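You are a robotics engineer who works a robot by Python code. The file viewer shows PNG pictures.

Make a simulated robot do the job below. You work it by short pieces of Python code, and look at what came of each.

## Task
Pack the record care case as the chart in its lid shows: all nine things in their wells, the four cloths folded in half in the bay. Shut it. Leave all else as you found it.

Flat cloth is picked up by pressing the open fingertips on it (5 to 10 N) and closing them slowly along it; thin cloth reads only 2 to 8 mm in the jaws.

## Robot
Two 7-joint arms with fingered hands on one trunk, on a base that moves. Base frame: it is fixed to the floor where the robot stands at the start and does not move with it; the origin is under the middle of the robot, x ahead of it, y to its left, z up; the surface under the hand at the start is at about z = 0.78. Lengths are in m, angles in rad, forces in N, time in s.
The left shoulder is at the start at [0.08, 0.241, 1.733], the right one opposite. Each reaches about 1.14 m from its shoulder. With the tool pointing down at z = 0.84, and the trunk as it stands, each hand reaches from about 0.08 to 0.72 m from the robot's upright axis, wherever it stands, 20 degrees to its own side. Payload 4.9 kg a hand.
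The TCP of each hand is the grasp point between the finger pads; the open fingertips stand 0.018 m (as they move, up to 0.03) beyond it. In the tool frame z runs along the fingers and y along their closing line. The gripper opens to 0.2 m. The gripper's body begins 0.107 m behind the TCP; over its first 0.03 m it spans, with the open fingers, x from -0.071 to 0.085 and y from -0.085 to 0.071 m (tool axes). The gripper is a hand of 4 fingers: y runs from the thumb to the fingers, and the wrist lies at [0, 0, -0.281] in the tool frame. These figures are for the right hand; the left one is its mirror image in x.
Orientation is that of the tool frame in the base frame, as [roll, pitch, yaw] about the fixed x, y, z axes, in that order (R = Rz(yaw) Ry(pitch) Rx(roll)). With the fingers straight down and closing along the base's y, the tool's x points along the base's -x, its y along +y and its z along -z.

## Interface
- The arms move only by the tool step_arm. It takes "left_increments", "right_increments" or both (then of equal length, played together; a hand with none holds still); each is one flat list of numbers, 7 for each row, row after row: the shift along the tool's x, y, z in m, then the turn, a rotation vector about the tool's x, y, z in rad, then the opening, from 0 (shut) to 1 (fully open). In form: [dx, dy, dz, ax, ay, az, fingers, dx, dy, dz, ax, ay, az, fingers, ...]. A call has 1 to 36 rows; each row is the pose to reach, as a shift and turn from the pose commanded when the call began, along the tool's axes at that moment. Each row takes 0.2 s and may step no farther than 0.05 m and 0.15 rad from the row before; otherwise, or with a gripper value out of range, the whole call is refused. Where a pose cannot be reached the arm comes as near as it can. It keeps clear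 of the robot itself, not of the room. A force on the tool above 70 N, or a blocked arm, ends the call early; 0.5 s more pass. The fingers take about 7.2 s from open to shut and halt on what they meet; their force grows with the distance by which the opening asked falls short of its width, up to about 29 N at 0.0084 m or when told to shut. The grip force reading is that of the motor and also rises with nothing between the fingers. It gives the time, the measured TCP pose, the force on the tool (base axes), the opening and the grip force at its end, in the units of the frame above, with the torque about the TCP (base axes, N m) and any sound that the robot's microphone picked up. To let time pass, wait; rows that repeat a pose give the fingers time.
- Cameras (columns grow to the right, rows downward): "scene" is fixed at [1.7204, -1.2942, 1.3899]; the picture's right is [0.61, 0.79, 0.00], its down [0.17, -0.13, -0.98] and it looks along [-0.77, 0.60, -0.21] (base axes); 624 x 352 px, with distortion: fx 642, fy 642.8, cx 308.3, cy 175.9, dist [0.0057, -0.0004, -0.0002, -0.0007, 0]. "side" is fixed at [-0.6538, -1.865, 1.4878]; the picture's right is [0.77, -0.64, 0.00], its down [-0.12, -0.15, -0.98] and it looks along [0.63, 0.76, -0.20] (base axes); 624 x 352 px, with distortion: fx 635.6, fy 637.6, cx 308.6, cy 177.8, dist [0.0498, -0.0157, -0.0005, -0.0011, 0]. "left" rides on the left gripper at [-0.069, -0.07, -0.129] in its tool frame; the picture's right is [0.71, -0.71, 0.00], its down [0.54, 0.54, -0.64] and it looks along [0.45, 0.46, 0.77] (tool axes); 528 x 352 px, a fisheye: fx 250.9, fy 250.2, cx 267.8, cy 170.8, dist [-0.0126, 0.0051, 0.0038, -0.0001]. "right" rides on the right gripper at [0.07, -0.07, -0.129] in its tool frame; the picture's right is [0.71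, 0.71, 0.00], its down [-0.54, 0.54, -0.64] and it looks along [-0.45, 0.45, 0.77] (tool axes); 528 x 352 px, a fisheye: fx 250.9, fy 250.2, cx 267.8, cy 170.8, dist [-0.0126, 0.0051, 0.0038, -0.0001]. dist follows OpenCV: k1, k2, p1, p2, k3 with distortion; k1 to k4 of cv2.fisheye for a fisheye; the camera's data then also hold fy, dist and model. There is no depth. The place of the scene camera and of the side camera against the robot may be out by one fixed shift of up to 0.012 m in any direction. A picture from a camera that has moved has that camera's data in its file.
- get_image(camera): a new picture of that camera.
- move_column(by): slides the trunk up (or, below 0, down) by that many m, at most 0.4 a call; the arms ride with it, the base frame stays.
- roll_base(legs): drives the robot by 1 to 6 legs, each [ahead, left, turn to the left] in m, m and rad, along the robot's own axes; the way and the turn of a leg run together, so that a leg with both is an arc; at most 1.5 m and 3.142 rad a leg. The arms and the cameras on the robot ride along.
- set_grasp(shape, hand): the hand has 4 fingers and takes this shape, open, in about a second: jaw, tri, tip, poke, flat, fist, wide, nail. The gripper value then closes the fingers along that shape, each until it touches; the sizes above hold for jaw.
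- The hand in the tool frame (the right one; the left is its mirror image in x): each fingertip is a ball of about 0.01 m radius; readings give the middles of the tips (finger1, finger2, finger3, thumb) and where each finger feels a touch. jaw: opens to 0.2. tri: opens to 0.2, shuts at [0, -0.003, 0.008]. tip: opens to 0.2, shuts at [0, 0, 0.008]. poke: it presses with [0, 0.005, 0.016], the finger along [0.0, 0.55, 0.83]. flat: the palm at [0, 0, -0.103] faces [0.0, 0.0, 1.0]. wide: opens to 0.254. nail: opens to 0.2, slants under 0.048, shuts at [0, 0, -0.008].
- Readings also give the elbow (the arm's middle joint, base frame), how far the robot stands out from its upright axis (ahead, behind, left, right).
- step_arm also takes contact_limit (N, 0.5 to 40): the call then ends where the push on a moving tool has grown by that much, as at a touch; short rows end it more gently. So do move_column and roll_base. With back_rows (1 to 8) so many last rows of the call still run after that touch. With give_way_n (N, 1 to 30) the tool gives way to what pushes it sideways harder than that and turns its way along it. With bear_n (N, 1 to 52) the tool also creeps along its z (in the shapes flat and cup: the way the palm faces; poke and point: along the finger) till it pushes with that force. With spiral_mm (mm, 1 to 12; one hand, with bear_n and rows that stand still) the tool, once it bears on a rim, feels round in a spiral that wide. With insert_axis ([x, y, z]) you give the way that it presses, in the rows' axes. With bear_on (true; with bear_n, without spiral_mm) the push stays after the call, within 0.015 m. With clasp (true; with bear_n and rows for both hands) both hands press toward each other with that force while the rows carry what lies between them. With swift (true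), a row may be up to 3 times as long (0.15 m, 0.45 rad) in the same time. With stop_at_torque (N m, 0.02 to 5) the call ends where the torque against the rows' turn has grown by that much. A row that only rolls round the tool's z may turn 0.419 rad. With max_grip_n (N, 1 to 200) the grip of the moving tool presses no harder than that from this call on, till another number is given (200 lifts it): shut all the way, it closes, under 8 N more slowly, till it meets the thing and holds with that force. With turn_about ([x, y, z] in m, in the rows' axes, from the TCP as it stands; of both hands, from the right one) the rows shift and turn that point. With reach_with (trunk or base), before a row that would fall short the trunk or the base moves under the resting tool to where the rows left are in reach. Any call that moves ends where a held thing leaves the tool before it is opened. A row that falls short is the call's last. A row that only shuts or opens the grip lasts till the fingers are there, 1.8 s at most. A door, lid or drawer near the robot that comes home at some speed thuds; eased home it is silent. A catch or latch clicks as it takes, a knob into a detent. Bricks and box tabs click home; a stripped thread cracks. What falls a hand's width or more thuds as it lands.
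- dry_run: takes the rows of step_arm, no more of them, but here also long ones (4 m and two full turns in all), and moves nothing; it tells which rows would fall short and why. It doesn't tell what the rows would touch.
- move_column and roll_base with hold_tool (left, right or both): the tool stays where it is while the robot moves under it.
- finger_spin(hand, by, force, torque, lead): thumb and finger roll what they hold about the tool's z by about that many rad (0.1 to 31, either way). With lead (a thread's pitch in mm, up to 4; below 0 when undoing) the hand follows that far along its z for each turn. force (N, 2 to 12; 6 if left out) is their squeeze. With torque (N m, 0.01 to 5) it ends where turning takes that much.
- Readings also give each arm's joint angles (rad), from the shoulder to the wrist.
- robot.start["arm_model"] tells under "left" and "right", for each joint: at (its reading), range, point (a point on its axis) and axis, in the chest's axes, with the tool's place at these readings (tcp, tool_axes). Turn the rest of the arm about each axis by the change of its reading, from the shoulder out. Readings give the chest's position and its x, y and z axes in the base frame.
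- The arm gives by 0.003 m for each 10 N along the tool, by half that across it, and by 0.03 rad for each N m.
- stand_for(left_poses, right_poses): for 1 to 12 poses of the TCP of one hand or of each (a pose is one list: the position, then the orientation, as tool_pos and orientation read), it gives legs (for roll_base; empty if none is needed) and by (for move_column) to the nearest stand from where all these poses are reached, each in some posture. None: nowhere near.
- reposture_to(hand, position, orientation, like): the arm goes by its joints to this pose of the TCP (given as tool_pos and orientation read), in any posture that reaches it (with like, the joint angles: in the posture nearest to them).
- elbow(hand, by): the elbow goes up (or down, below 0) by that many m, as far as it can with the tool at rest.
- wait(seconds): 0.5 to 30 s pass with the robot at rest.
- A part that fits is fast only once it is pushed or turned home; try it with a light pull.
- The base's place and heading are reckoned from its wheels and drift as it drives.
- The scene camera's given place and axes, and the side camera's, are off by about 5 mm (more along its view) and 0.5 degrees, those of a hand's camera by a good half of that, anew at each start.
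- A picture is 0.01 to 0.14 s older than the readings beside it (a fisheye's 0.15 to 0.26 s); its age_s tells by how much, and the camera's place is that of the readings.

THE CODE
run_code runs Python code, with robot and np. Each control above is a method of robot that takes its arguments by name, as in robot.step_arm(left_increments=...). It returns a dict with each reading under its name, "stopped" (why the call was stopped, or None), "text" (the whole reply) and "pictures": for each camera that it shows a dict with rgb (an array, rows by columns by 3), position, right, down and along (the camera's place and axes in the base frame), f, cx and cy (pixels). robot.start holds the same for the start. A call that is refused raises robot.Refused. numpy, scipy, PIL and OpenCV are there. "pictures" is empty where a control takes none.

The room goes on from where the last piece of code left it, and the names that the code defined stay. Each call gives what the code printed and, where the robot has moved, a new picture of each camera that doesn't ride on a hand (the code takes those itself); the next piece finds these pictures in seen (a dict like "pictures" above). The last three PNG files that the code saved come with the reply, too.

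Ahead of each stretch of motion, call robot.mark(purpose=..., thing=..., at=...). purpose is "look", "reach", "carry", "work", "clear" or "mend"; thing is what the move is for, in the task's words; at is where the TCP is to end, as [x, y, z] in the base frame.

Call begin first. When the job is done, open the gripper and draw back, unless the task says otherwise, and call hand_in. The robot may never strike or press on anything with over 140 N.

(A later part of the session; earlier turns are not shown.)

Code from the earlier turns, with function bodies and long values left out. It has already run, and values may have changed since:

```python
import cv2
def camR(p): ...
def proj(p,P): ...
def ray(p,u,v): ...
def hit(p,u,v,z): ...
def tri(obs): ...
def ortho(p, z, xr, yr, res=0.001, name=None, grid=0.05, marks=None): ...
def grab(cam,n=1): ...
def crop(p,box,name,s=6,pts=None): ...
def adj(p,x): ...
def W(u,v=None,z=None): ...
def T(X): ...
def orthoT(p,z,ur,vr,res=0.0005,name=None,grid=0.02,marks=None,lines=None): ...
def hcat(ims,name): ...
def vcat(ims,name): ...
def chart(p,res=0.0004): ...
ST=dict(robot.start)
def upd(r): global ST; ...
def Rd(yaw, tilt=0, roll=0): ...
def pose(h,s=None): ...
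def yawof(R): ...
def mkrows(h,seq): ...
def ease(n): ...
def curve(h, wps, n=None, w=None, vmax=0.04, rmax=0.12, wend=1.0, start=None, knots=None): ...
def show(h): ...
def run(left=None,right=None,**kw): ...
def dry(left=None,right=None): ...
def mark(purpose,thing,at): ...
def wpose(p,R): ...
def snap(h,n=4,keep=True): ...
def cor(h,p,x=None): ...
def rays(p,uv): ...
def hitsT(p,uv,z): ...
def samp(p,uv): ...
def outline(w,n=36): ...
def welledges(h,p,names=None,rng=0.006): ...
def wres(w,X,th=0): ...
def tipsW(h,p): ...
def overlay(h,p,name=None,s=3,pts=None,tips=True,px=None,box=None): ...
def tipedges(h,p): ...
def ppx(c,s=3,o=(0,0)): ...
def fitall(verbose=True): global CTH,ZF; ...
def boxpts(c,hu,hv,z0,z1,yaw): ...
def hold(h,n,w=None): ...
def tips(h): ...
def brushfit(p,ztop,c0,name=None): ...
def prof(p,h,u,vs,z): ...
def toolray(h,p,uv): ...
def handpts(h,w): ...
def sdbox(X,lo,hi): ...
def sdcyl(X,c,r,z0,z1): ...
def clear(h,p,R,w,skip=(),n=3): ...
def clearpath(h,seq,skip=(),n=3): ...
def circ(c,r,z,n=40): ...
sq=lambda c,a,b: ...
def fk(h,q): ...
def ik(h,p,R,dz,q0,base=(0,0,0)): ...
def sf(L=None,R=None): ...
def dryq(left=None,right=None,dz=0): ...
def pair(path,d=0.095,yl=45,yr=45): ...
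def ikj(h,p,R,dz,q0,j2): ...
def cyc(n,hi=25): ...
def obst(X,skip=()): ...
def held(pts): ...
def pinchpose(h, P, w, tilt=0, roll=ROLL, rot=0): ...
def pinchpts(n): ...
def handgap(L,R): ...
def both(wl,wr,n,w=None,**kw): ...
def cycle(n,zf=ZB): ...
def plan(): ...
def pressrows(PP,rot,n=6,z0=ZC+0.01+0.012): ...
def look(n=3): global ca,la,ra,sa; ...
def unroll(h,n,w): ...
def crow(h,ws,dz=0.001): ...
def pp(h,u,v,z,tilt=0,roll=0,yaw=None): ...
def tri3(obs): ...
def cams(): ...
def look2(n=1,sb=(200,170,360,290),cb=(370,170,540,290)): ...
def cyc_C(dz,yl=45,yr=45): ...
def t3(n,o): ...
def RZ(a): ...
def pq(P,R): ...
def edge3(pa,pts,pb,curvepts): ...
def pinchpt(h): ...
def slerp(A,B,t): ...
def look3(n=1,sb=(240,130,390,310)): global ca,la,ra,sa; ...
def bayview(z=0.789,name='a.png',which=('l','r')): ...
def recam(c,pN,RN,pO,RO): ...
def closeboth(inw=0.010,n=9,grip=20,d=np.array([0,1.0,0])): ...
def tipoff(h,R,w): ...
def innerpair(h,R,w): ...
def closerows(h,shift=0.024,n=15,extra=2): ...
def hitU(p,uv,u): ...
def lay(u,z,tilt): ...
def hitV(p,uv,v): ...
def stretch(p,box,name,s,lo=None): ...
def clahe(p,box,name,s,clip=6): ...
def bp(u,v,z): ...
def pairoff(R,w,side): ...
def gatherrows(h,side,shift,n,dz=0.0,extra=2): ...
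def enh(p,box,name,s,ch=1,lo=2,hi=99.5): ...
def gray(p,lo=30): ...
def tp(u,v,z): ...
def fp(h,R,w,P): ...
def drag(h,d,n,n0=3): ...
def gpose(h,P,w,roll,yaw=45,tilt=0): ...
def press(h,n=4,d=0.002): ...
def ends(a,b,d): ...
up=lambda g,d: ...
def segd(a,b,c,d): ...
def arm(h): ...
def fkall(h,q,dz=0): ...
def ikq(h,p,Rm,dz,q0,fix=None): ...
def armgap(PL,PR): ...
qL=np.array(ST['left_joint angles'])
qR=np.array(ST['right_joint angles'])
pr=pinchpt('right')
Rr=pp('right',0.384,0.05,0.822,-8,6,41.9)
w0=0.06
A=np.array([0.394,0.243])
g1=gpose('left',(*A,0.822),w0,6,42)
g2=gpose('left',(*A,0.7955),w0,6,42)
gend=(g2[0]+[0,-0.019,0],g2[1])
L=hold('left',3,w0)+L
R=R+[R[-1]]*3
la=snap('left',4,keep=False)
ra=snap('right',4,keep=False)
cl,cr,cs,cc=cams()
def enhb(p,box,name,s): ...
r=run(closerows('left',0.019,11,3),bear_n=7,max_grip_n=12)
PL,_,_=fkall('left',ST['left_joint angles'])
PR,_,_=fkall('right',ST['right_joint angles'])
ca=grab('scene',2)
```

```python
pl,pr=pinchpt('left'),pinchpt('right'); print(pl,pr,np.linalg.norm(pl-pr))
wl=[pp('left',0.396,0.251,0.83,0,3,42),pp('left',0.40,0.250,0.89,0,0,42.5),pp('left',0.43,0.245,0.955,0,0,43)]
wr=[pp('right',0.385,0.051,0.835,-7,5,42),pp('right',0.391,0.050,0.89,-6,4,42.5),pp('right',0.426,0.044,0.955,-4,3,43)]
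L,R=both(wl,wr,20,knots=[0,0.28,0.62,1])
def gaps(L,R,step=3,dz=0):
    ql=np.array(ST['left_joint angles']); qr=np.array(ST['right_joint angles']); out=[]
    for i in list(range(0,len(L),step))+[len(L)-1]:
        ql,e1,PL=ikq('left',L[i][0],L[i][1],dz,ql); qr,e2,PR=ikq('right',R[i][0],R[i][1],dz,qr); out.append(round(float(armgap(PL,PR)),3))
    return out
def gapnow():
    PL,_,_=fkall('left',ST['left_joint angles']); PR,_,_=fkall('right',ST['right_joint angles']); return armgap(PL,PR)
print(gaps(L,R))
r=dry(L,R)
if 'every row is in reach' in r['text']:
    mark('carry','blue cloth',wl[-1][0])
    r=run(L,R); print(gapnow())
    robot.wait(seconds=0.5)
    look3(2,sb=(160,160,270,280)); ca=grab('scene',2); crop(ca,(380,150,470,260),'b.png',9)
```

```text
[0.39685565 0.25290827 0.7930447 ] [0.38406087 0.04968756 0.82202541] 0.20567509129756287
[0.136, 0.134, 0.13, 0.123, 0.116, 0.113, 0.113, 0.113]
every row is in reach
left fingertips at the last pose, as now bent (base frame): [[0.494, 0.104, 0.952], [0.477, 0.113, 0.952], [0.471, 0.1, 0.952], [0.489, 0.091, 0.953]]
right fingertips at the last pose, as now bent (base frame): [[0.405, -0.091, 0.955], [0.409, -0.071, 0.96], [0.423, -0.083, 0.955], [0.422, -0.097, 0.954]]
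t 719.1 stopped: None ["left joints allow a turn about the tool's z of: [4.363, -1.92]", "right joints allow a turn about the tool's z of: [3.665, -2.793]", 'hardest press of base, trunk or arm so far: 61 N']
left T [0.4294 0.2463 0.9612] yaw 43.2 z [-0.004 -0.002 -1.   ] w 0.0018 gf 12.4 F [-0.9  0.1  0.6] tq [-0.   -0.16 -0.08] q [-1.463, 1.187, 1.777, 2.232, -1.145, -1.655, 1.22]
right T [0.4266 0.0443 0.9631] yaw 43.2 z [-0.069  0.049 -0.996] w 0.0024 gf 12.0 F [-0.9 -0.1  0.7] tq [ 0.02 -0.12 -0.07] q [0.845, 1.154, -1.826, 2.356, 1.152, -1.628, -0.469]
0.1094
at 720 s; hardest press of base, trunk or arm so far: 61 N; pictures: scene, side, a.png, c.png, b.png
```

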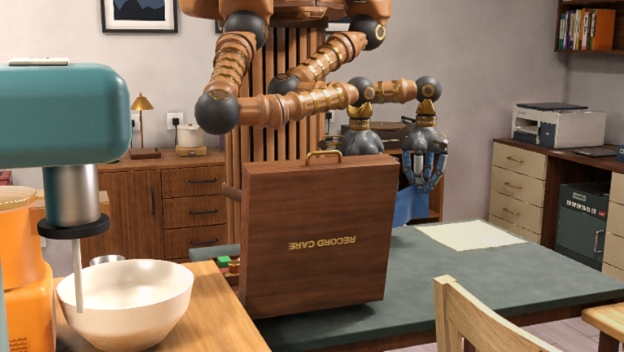

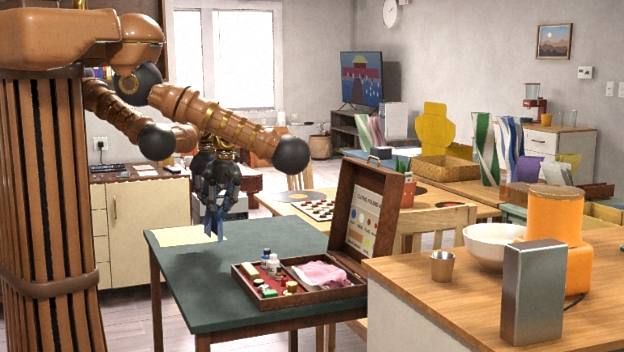

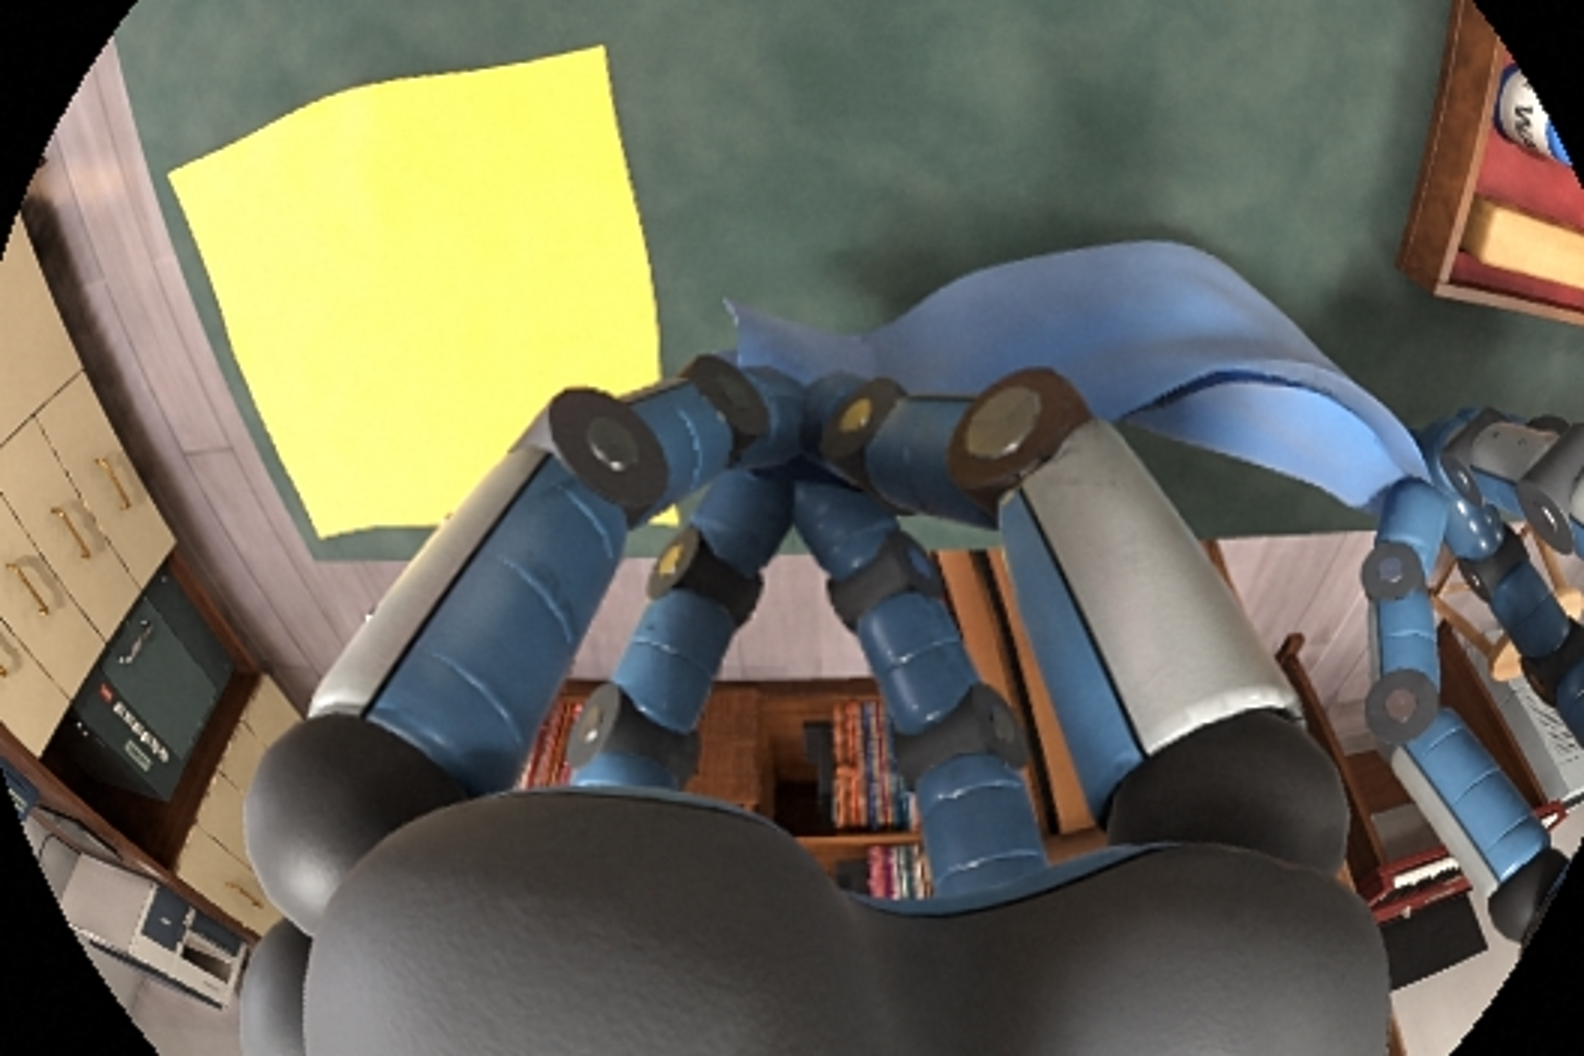

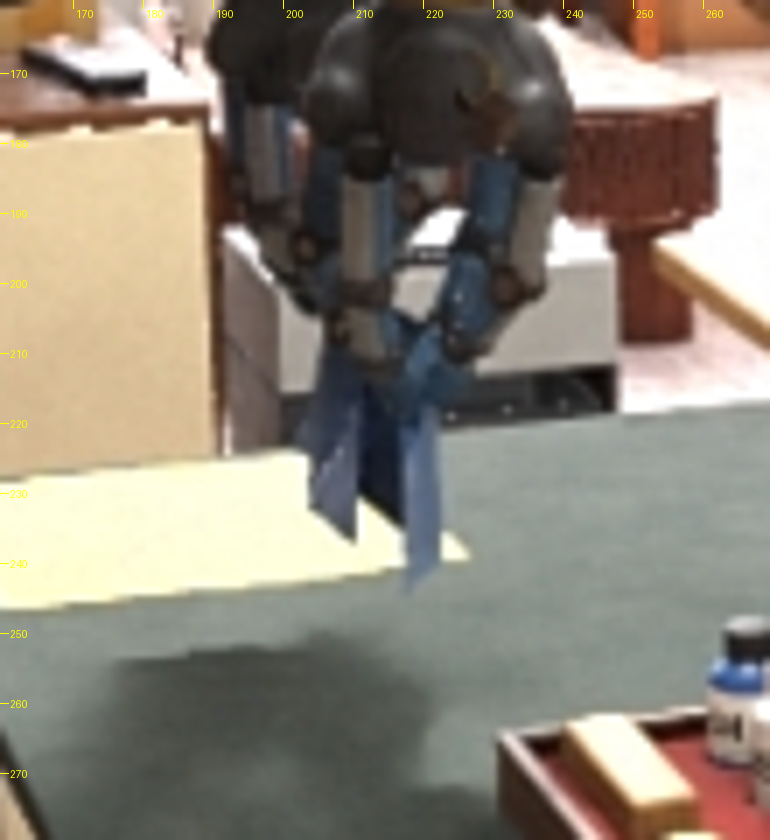

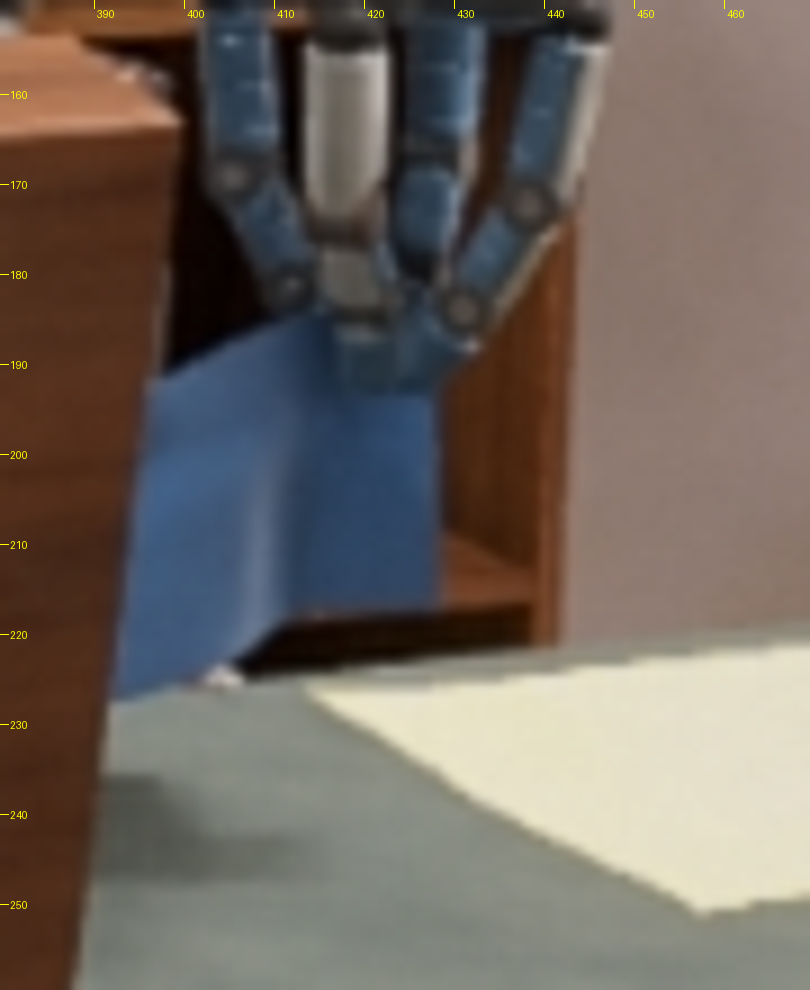

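```python
cl,cr,cs,cc=cams()
print(hitV(cs,[(217.5,244),(210,237)],0.04).round(3),hitV(cs,[(217.5,244),(210,237)],0.12).round(3))
VL,VR,YL,YR=-0.127,-0.332,44.0,44.0
l,r_=lay(0.708,0.957,24)
wl=[pp('left',0.55,0.20,0.975,4,0,43.5),pp('left',0.645,0.05,0.98,12,0,44),pp('left',0.685,-0.09,0.97,20,0,44),l]
wr=[pp('right',0.548,-0.002,0.975,2,2,43.5),pp('right',0.645,-0.153,0.98,12,1,44),pp('right',0.685,-0.294,0.97,20,0,44),r_]
L,R=both(wl,wr,26,knots=[0,0.27,0.6,0.88,1])
clearpath('left',L); clearpath('right',R); print(handgap(L,R),len(L),gaps(L,R))
pin=lambda a:a[0]+a[1][:,2]*0.008
print(np.round([np.linalg.norm(pin(a)-pin(b)) for a,b in zip(L,R)],4))
print(np.round([pin(b) for b in R[::3]],3))
r=dry(L,R)
if 'every row is in reach' in r['text']:
    mark('carry','blue cloth to the bay',l[0])
    r=run(L,R); print(gapnow(),ST['right_elbow'],ST['left_elbow'])
    robot.wait(seconds=0.5)
    look3(2)
```

```text
[[0.408 0.04  0.849]
 [0.383 0.04  0.877]] [[0.426 0.12  0.824]
 [0.4   0.12  0.852]]
clear [('lid', (0.054, 25)), ('lwall', (0.1352, 25)), ('back', (0.1359, 25))]
clear [('lid', (0.0568, 25)), ('counter', (0.0802, 25)), ('wash', (0.1176, 11))]
(0.0834, 20) 26 [0.113, 0.121, 0.133, 0.149, 0.17, 0.186, 0.197, 0.201, 0.204, 0.204]
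[0.2016 0.2016 0.2017 0.2017 0.2017 0.2018 0.2019 0.202  0.2021 0.2022
 0.2023 0.2025 0.2027 0.2028 0.203  0.2032 0.2033 0.2034 0.2035 0.2037
 0.204  0.2042 0.2045 0.2047 0.2048 0.205 ]
[[ 0.434  0.044  0.957]
 [ 0.472  0.036  0.964]
 [ 0.522  0.014  0.972]
 [ 0.574 -0.026  0.977]
 [ 0.622 -0.102  0.979]
 [ 0.654 -0.181  0.98 ]
 [ 0.673 -0.257  0.975]
 [ 0.69  -0.304  0.968]
 [ 0.705 -0.328  0.959]]
every row is in reach
left fingertips at the last pose, as now bent (base frame): [[0.643, -0.337, 0.961], [0.628, -0.329, 0.954], [0.622, -0.342, 0.953], [0.638, -0.35, 0.962]]
right fingertips at the last pose, as now bent (base frame): [[0.558, -0.537, 0.951], [0.56, -0.516, 0.954], [0.575, -0.528, 0.957], [0.574, -0.543, 0.959]]
t 726.3 stopped: None ["left joints allow a turn about the tool's z of: [5.76, -0.698]", "right joints allow a turn about the tool's z of: [2.793, -2.443]", 'hardest press of base, trunk or arm so far: 61 N']
left T [ 0.7043 -0.1279  0.9652] yaw 46.7 z [ 0.412 -0.005 -0.911] w 0.0018 gf 11.4 F [1.3 0.6 0.8] tq [-0.02  0.52  0.12] q [-1.573, 1.225, 1.541, 1.379, -1.161, -1.11, 2.201]
right T [ 0.7038 -0.3326  0.964 ] yaw 46.7 z [ 0.405  0.004 -0.914] w 0.0024 gf 12.0 F [ 0.   1.5 -0.1] tq [-0.28 -0.06 -0.31] q [1.632, 1.382, -1.899, 2.14, 0.878, -1.15, -1.356]
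0.2054 [0.093, -0.679, 1.306] [0.121, -0.18, 1.253]
at 727 s; hardest press of base, trunk or arm so far: 61 N; pictures: scene, side, a.png, b.png, c.png
```

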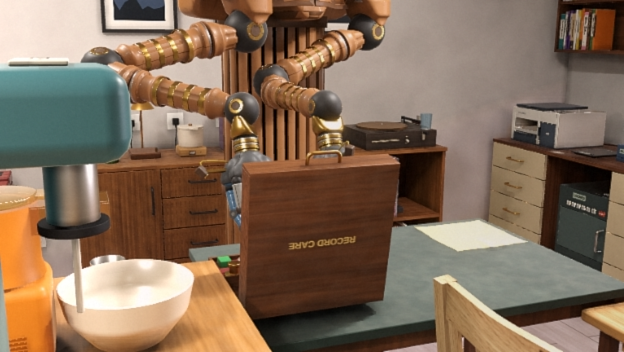

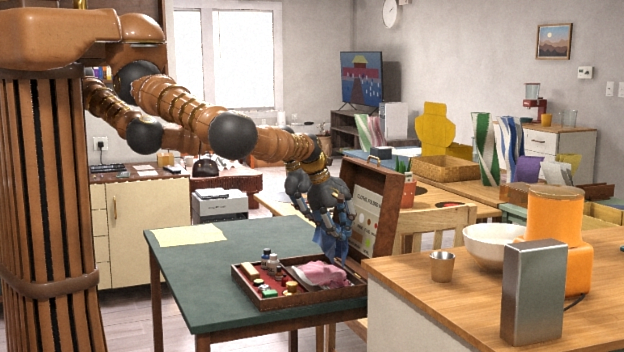

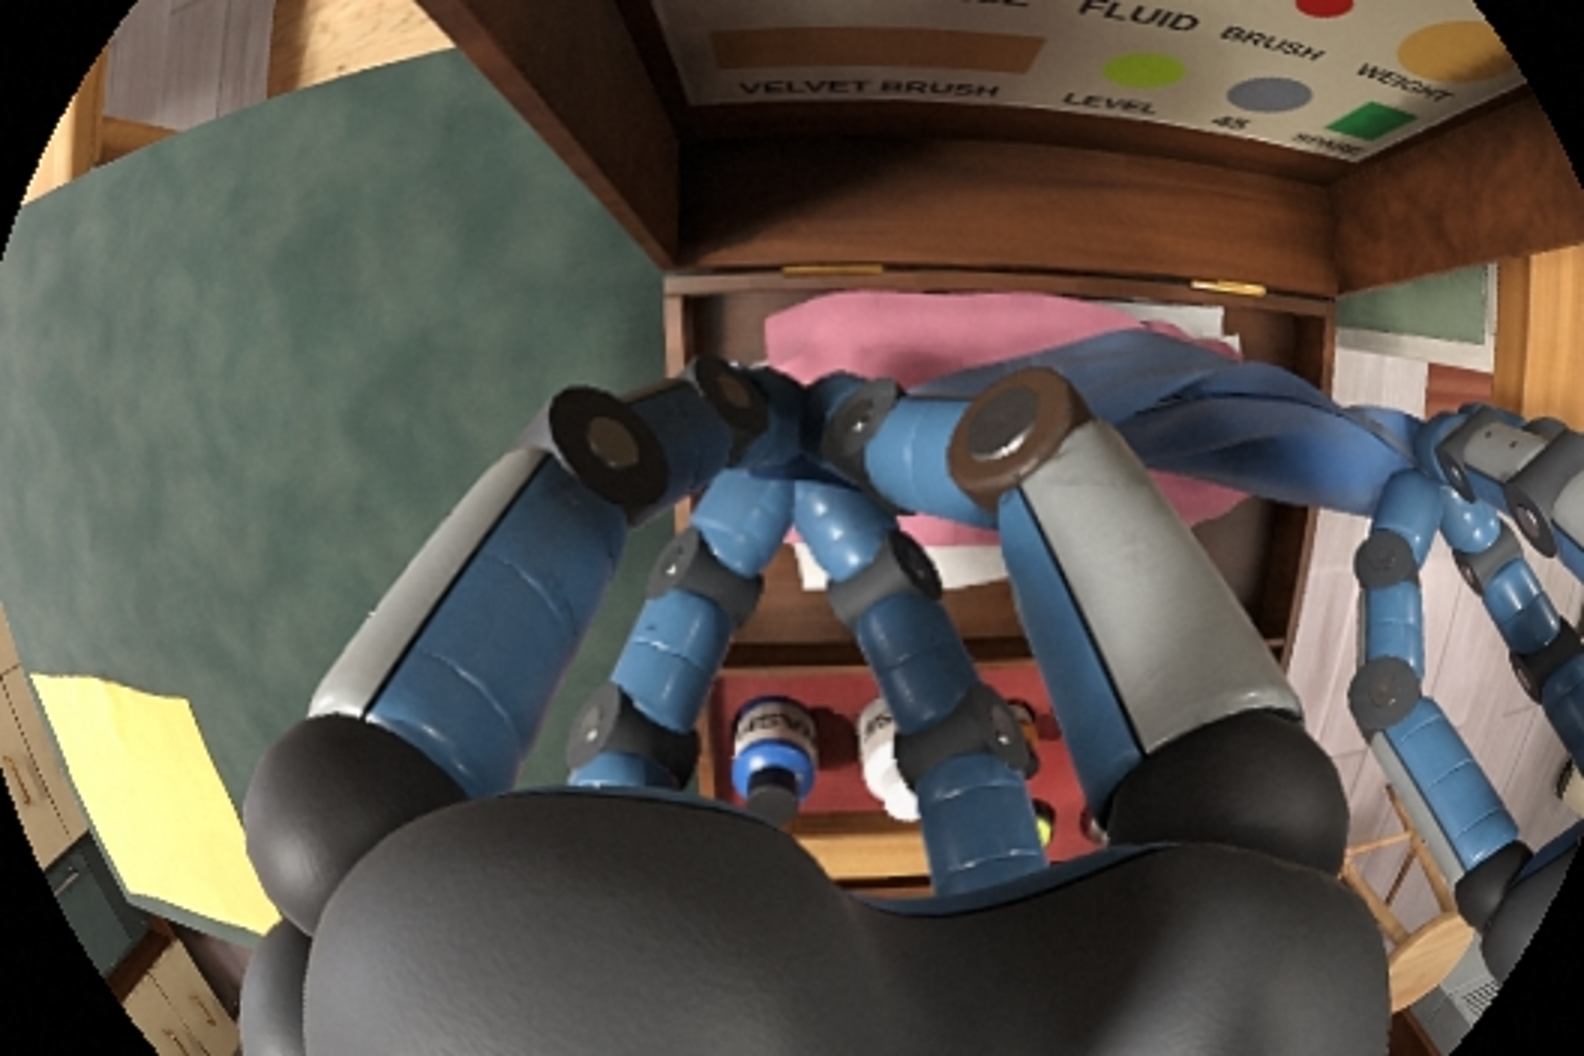

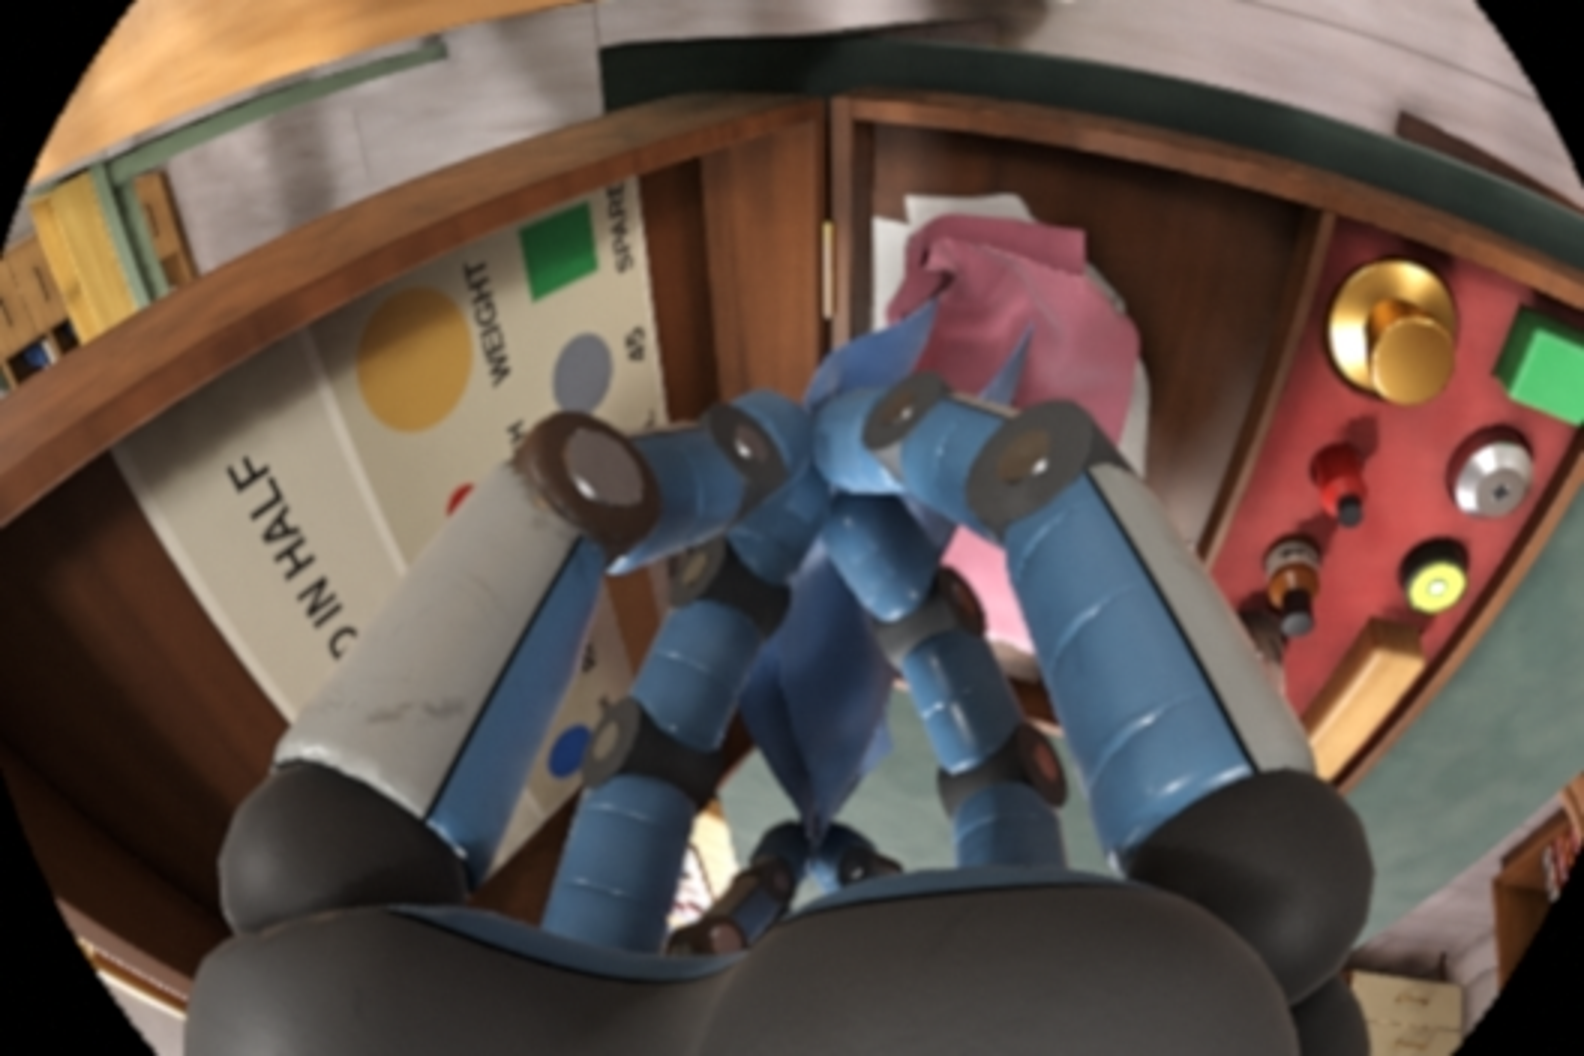

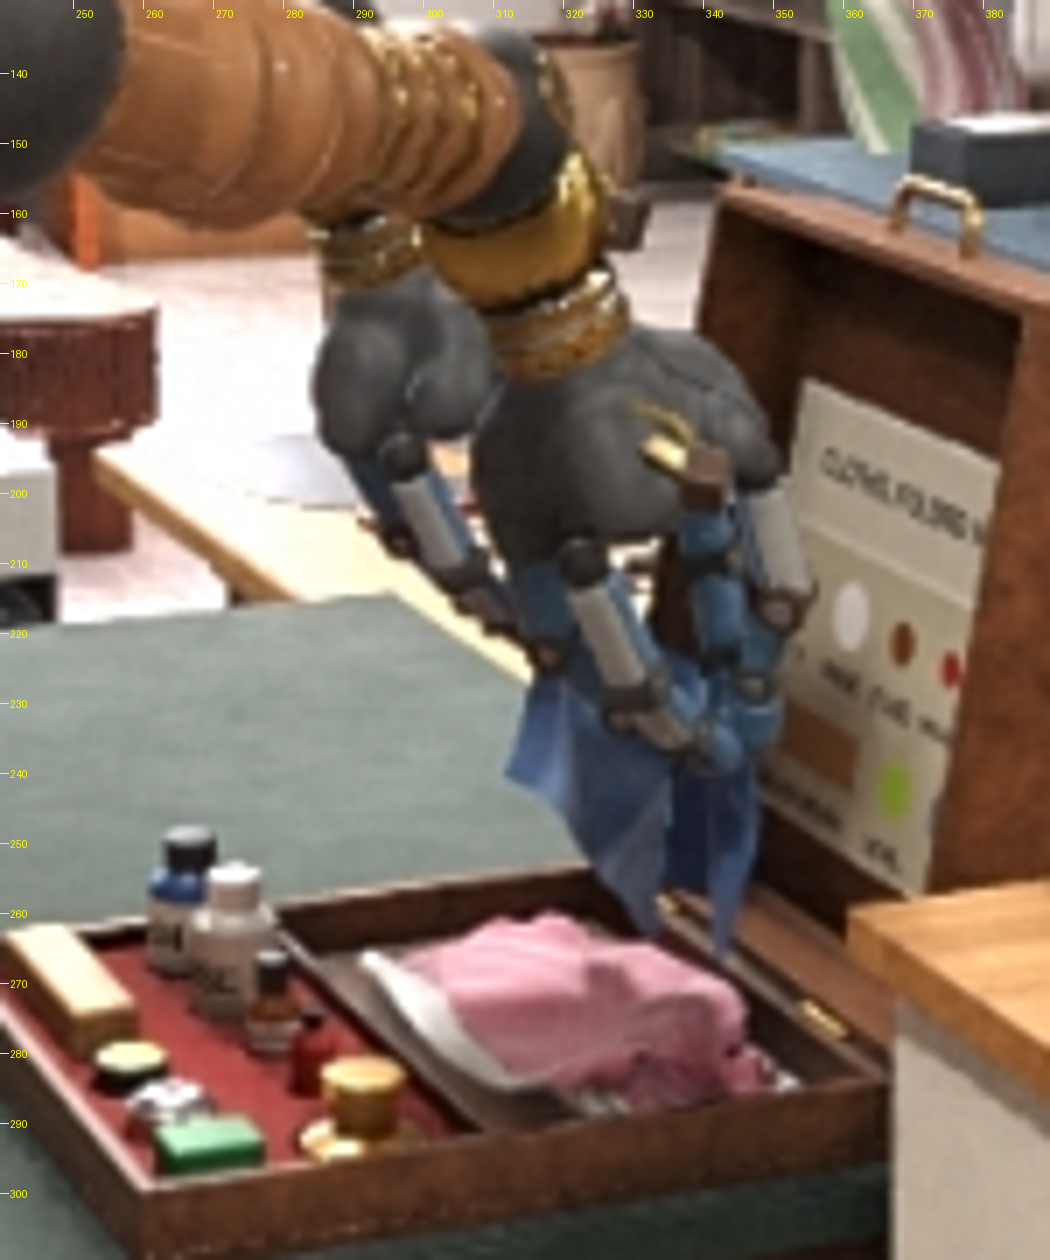

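```python
cl,cr,cs,cc=cams()
print('far-right',tri3([(cr,(313,100)),(cs,(342.5,267))]))
print('near-right',tri3([(cr,(344,109)),(cs,(333,264))]))
print('near-left',tri3([(cr,(297,249)),(cs,(311.5,240))]))
print('pink top',hitU(cs,[(317,260),(332,264),(345,272)],0.735).round(3),hitU(cs,[(317,260),(332,264),(345,272)],0.72).round(3))
path=[(0.735,0.947,30),(0.733,0.922,30),(0.712,0.903,28),(0.68,0.886,26),(0.658,0.872,23),(0.64,0.856,18)]
wl=[lay(u+du,z-dz,t)[0] for (u,z,t),du,dz in zip(path,(0,0.002,0.006,0.01,0.012,0.014),(0.005,0.01,0.012,0.01,0.008,0.005))]
wr=[lay(u-du,z,t)[1] for (u,z,t),du in zip(path,(0,0,0,0.002,0.004,0.006))]
L,R=both(wl,wr,22)
clearpath('left',L); clearpath('right',R); print(handgap(L,R),len(L),gaps(L,R))
r=dry(L,R)
```

```text
far-right (array([ 0.7031, -0.3312,  0.8516]), [0.0008, 0.0008])
near-right (array([ 0.6698, -0.3357,  0.8671]), [0.001, 0.001])
near-left (array([ 0.6976, -0.092 ,  0.8698]), [0.0003, 0.0003])
pink top [[ 0.735 -0.049  0.781]
 [ 0.735 -0.18   0.809]
 [ 0.735 -0.282  0.815]] [[ 0.72  -0.086  0.795]
 [ 0.72  -0.214  0.822]
 [ 0.72  -0.315  0.828]]
clear [('lid', (0.0284, 8)), ('rinse', (0.0433, 21)), ('lwall', (0.0434, 21))]
clear [('lid', (0.0331, 7)), ('rwall', (0.0477, 21)), ('counter', (0.0483, 15))]
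(0.0844, 6) 22 [0.206, 0.205, 0.204, 0.204, 0.204, 0.203, 0.203, 0.203, 0.203]
every row is in reach
left fingertips at the last pose, as now bent (base frame): [[0.592, -0.319, 0.853], [0.577, -0.311, 0.848], [0.571, -0.324, 0.847], [0.587, -0.333, 0.854]]
right fingertips at the last pose, as now bent (base frame): [[0.489, -0.514, 0.851], [0.491, -0.493, 0.854], [0.506, -0.505, 0.856], [0.505, -0.52, 0.857]]
at 727 s; hardest press of base, trunk or arm so far: 61 N; pictures: scene, side
```

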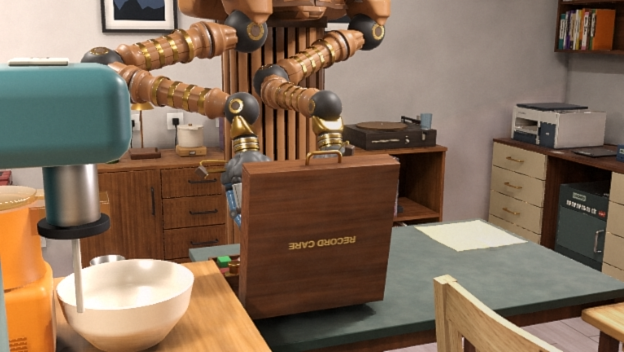

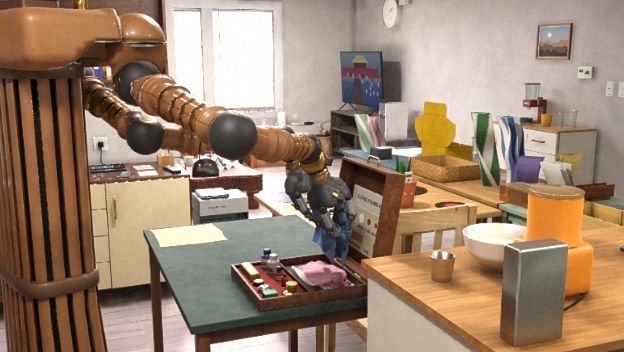

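```python
path=[(0.655,0.957,14),(0.622,0.935,8),(0.617,0.905,5),(0.632,0.885,3),(0.66,0.868,1),(0.678,0.857,0)]
wl=[lay(u-du,z-dz,t)[0] for (u,z,t),du,dz in zip(path,(0,0.002,0.004,0.006,0.008,0.01),(0,0.003,0.006,0.008,0.006,0.004))]
wr=[lay(u,z,t)[1] for (u,z,t) in path]
L,R=both(wl,wr,26)
clearpath('left',L); clearpath('right',R); print(handgap(L,R),len(L),gaps(L,R))
r=dry(L,R)
if 'every row is in reach' in r['text']:
    mark('work','blue cloth: fold into the bay',wl[-1][0])
    r=run(L,R); print(gapnow())
    robot.wait(seconds=0.5)
    look3(2)
```

```text
clear [('lid', (0.0352, 25)), ('lwall', (0.0463, 25)), ('wash', (0.0529, 16))]
clear [('counter', (0.0363, 23)), ('lid', (0.0403, 25)), ('rwall', (0.0498, 25))]
(0.0844, 8) 26 [0.206, 0.205, 0.204, 0.203, 0.204, 0.205, 0.205, 0.205, 0.205, 0.205]
every row is in reach
left fingertips at the last pose, as now bent (base frame): [[0.606, -0.324, 0.853], [0.589, -0.315, 0.853], [0.583, -0.328, 0.853], [0.601, -0.337, 0.854]]
right fingertips at the last pose, as now bent (base frame): [[0.529, -0.527, 0.856], [0.533, -0.507, 0.86], [0.547, -0.519, 0.856], [0.547, -0.534, 0.856]]
t 732.7 stopped: None ["left joints allow a turn about the tool's z of: [5.585, -0.524]", "right joints allow a turn about the tool's z of: [5.236, -1.396]", 'hardest press of base, trunk or arm so far: 61 N']
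left T [ 0.6677 -0.1266  0.8613] yaw 44.1 z [ 0.002  0.001 -1.   ] w 0.0018 gf 11.8 F [-1.1  0.5  1.6] tq [-0.04 -0.12  0.12] q [-1.312, 1.222, 1.607, 0.944, -1.302, -1.335, 2.358]
right T [ 0.6782 -0.332   0.8651] yaw 43.7 z [ 0.004 -0.004 -1.   ] w 0.0024 gf 12.4 F [ 0.2 -0.4 -0.1] tq [ 0.09  0.11 -0.08] q [1.438, 1.344, -1.962, 1.822, 1.227, -1.262, -1.534]
0.2046
at 733 s; hardest press of base, trunk or arm so far: 61 N; pictures: scene, side, a.png, b.png, c.png
```

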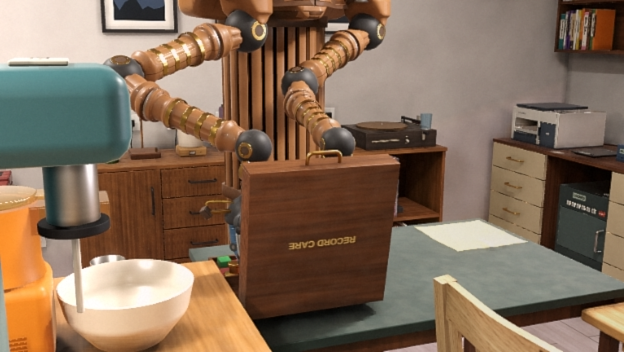

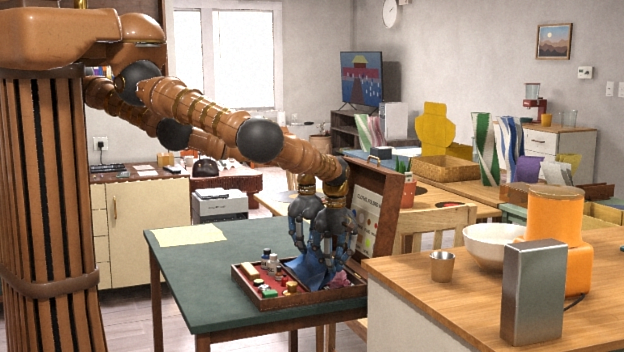

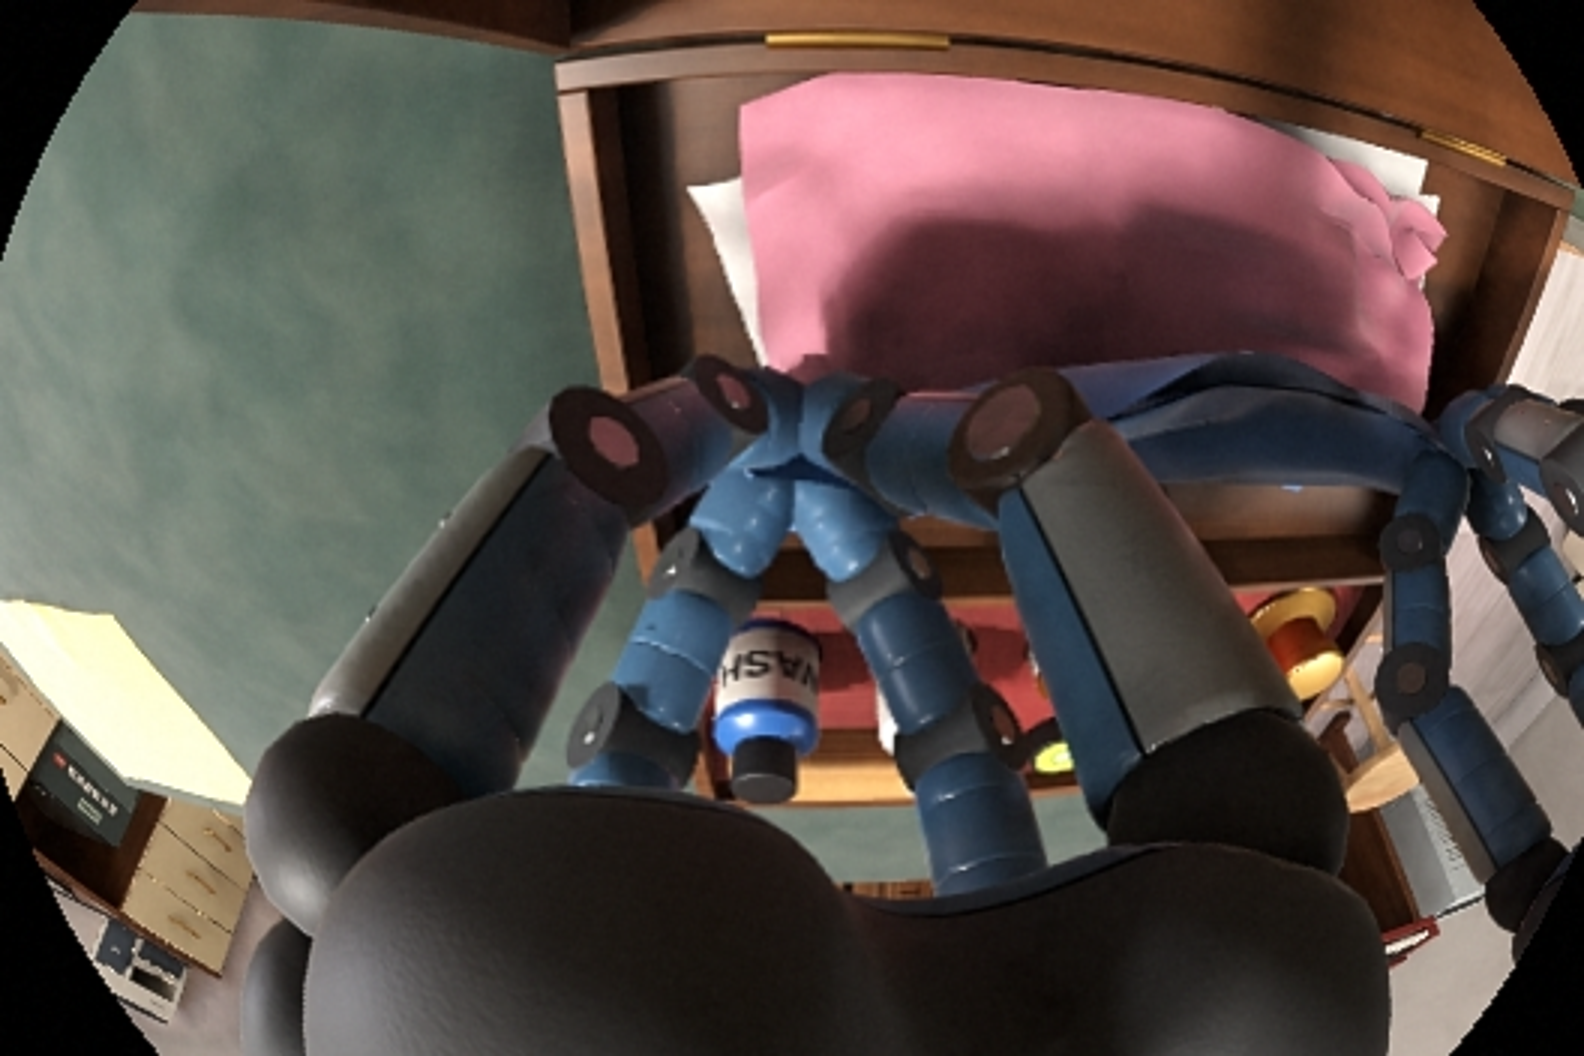

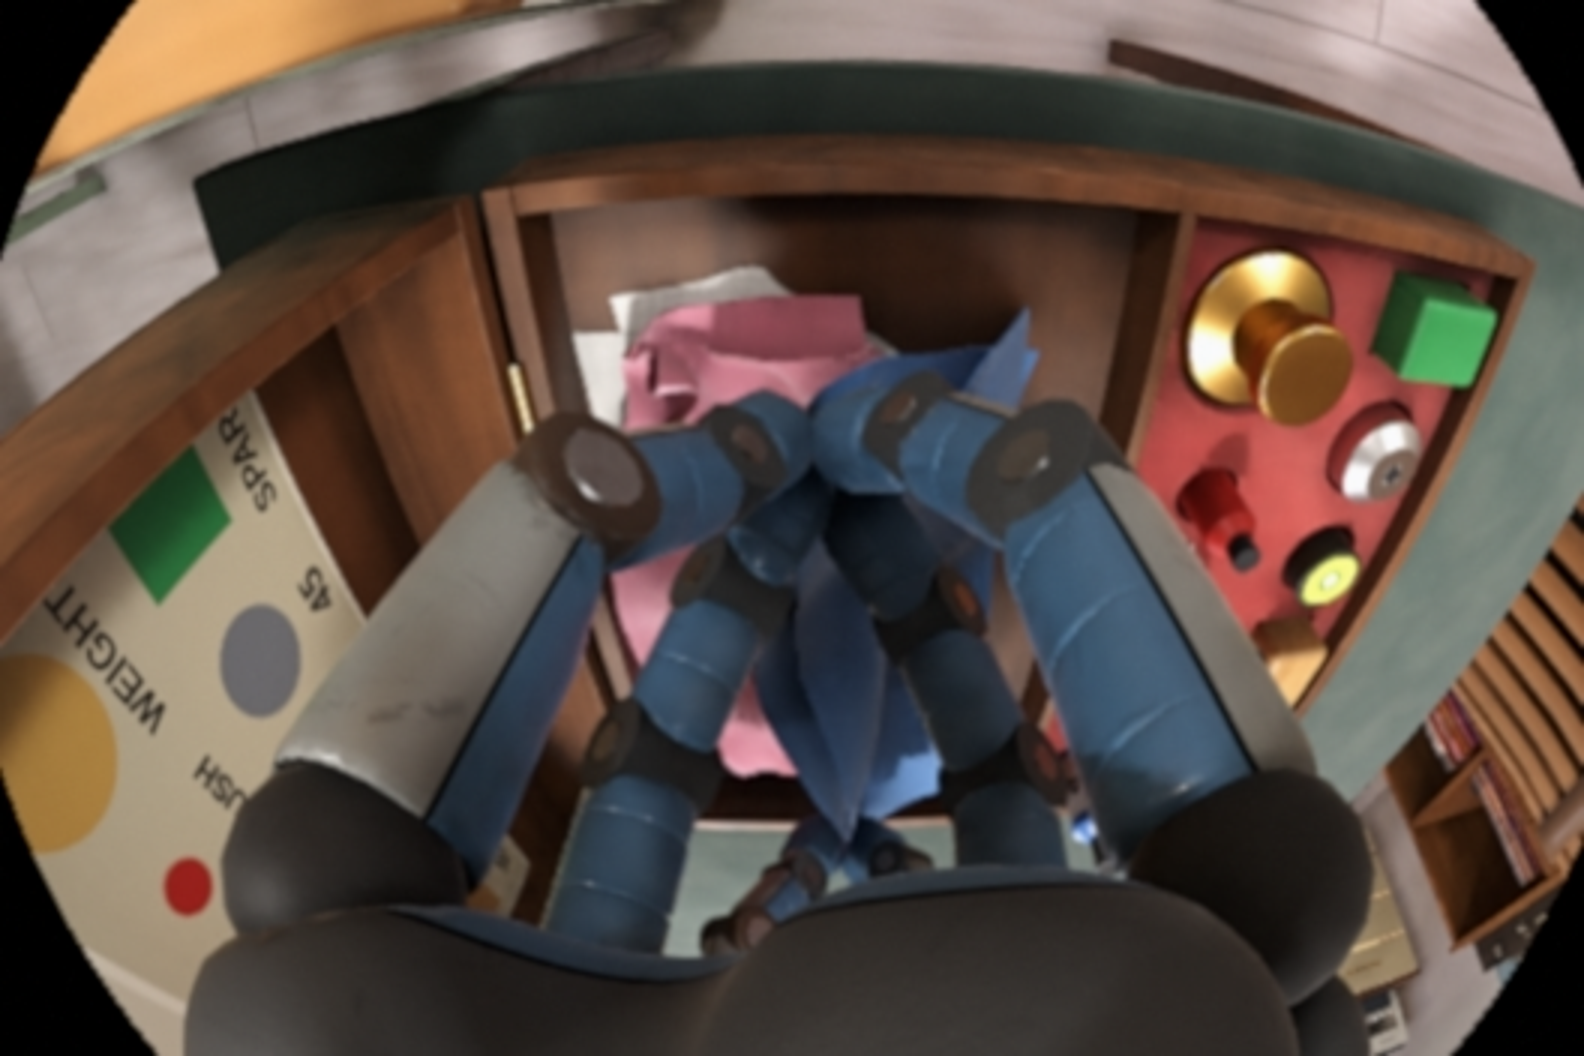

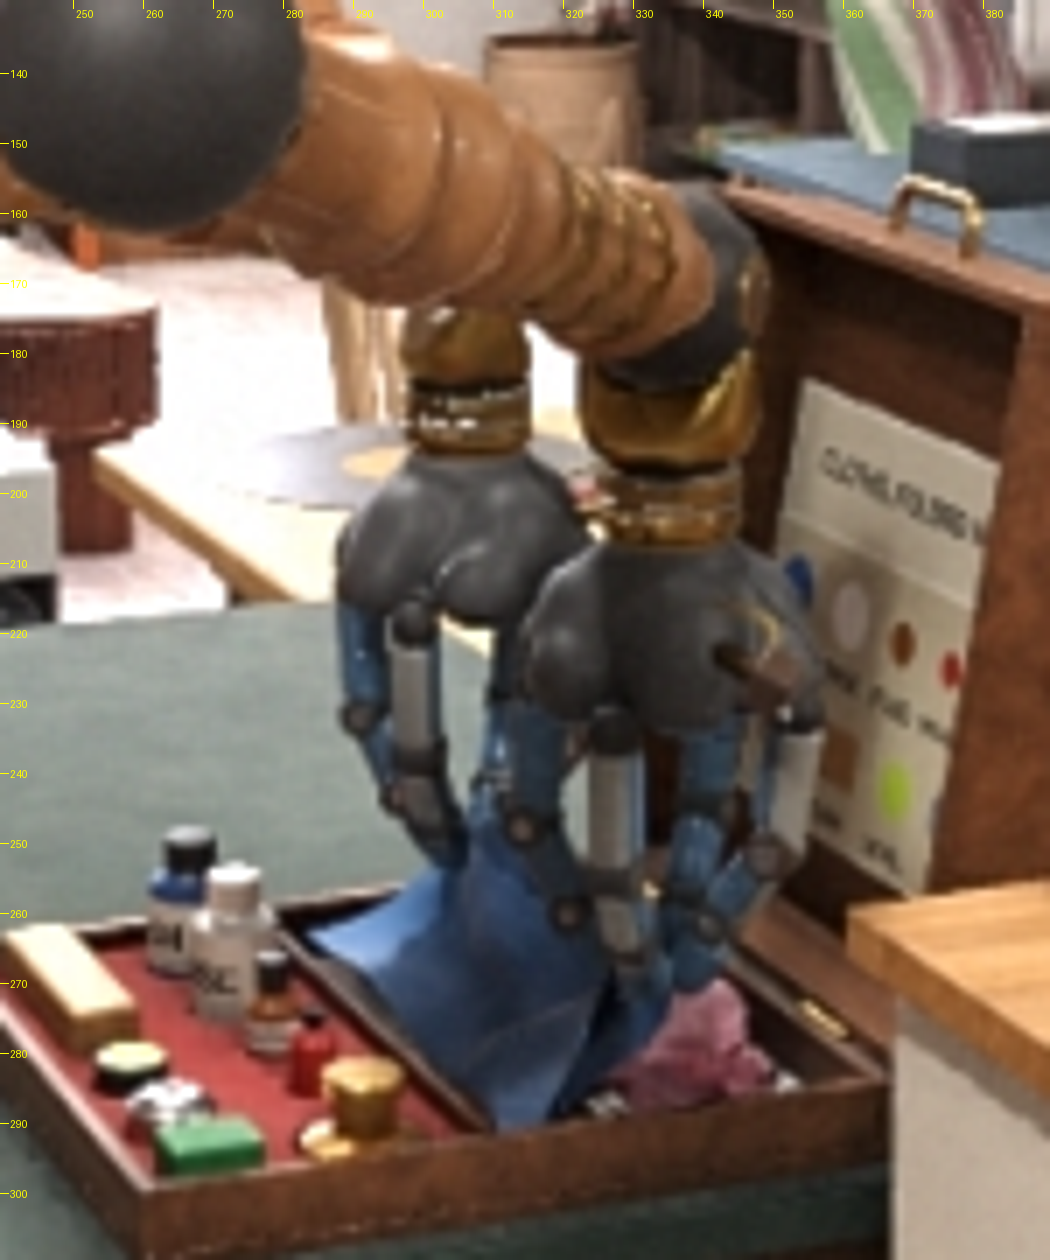

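```python
wl=[lay(0.677,0.845,0)[0],lay(0.682,0.838,0)[0]]; wr=[lay(0.686,0.847,0)[1],lay(0.69,0.838,0)[1]]
L,R=both(wl,wr,7)
print(clear('left',L[-1][0],L[-1][1],0.04),clear('right',R[-1][0],R[-1][1],0.04))
r=run(L,R)
mark('clear','blue cloth',L[-1][0]+[0,0,0.003])
L,R=both([lay(0.682,0.842,1)[0]],[lay(0.69,0.842,1)[1]],9,w=0.04,wend=0.1)
r=run(L,R)
robot.wait(seconds=0.5)
look3(2)
```

```text
[('lid', 0.0233), ('lwall', 0.027), ('back', 0.0395)] [('lid', 0.0171), ('rwall', 0.0278), ('counter', 0.0281)]
t 735.7 stopped: None ["left joints allow a turn about the tool's z of: [5.585, -0.524]", "right joints allow a turn about the tool's z of: [5.236, -1.396]", 'hardest press of base, trunk or arm so far: 61 N']
left T [ 0.6815 -0.1267  0.8464] yaw 44.1 z [-0.001  0.004 -1.   ] w 0.0018 gf 11.6 F [-2.5 -0.3  0.7] tq [-0.06 -0.49  0.06] q [-1.248, 1.208, 1.588, 0.829, -1.309, -1.314, 2.409]
right T [ 0.6903 -0.3321  0.8463] yaw 44.1 z [ 0.002  0.002 -1.   ] w 0.0024 gf 12.3 F [0.2 1.6 1.4] tq [-0.32  0.17 -0.08] q [1.415, 1.316, -1.965, 1.759, 1.225, -1.241, -1.574]
t 737.7 stopped: None ["left joints allow a turn about the tool's z of: [5.585, -0.524]", "right joints allow a turn about the tool's z of: [5.236, -1.396]", 'hardest press of base, trunk or arm so far: 61 N']
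left T [ 0.6822 -0.1274  0.8502] yaw 44.1 z [ 0.012  0.    -1.   ] w 0.0395 gf 0.0 F [-2.7 -0.5  0.7] tq [ 0.19 -0.36 -0.01] q [-1.264, 1.21, 1.588, 0.859, -1.3, -1.307, 2.393]
right T [ 0.6903 -0.3317  0.8498] yaw 44.1 z [ 0.009  0.001 -1.   ] w 0.0403 gf 0.0 F [0.4 1.3 0.3] tq [-0.21  0.16 -0.09] q [1.419, 1.319, -1.963, 1.77, 1.218, -1.243, -1.566]
at 738 s; hardest press of base, trunk or arm so far: 61 N; pictures: scene, side, a.png, b.png, c.png
```

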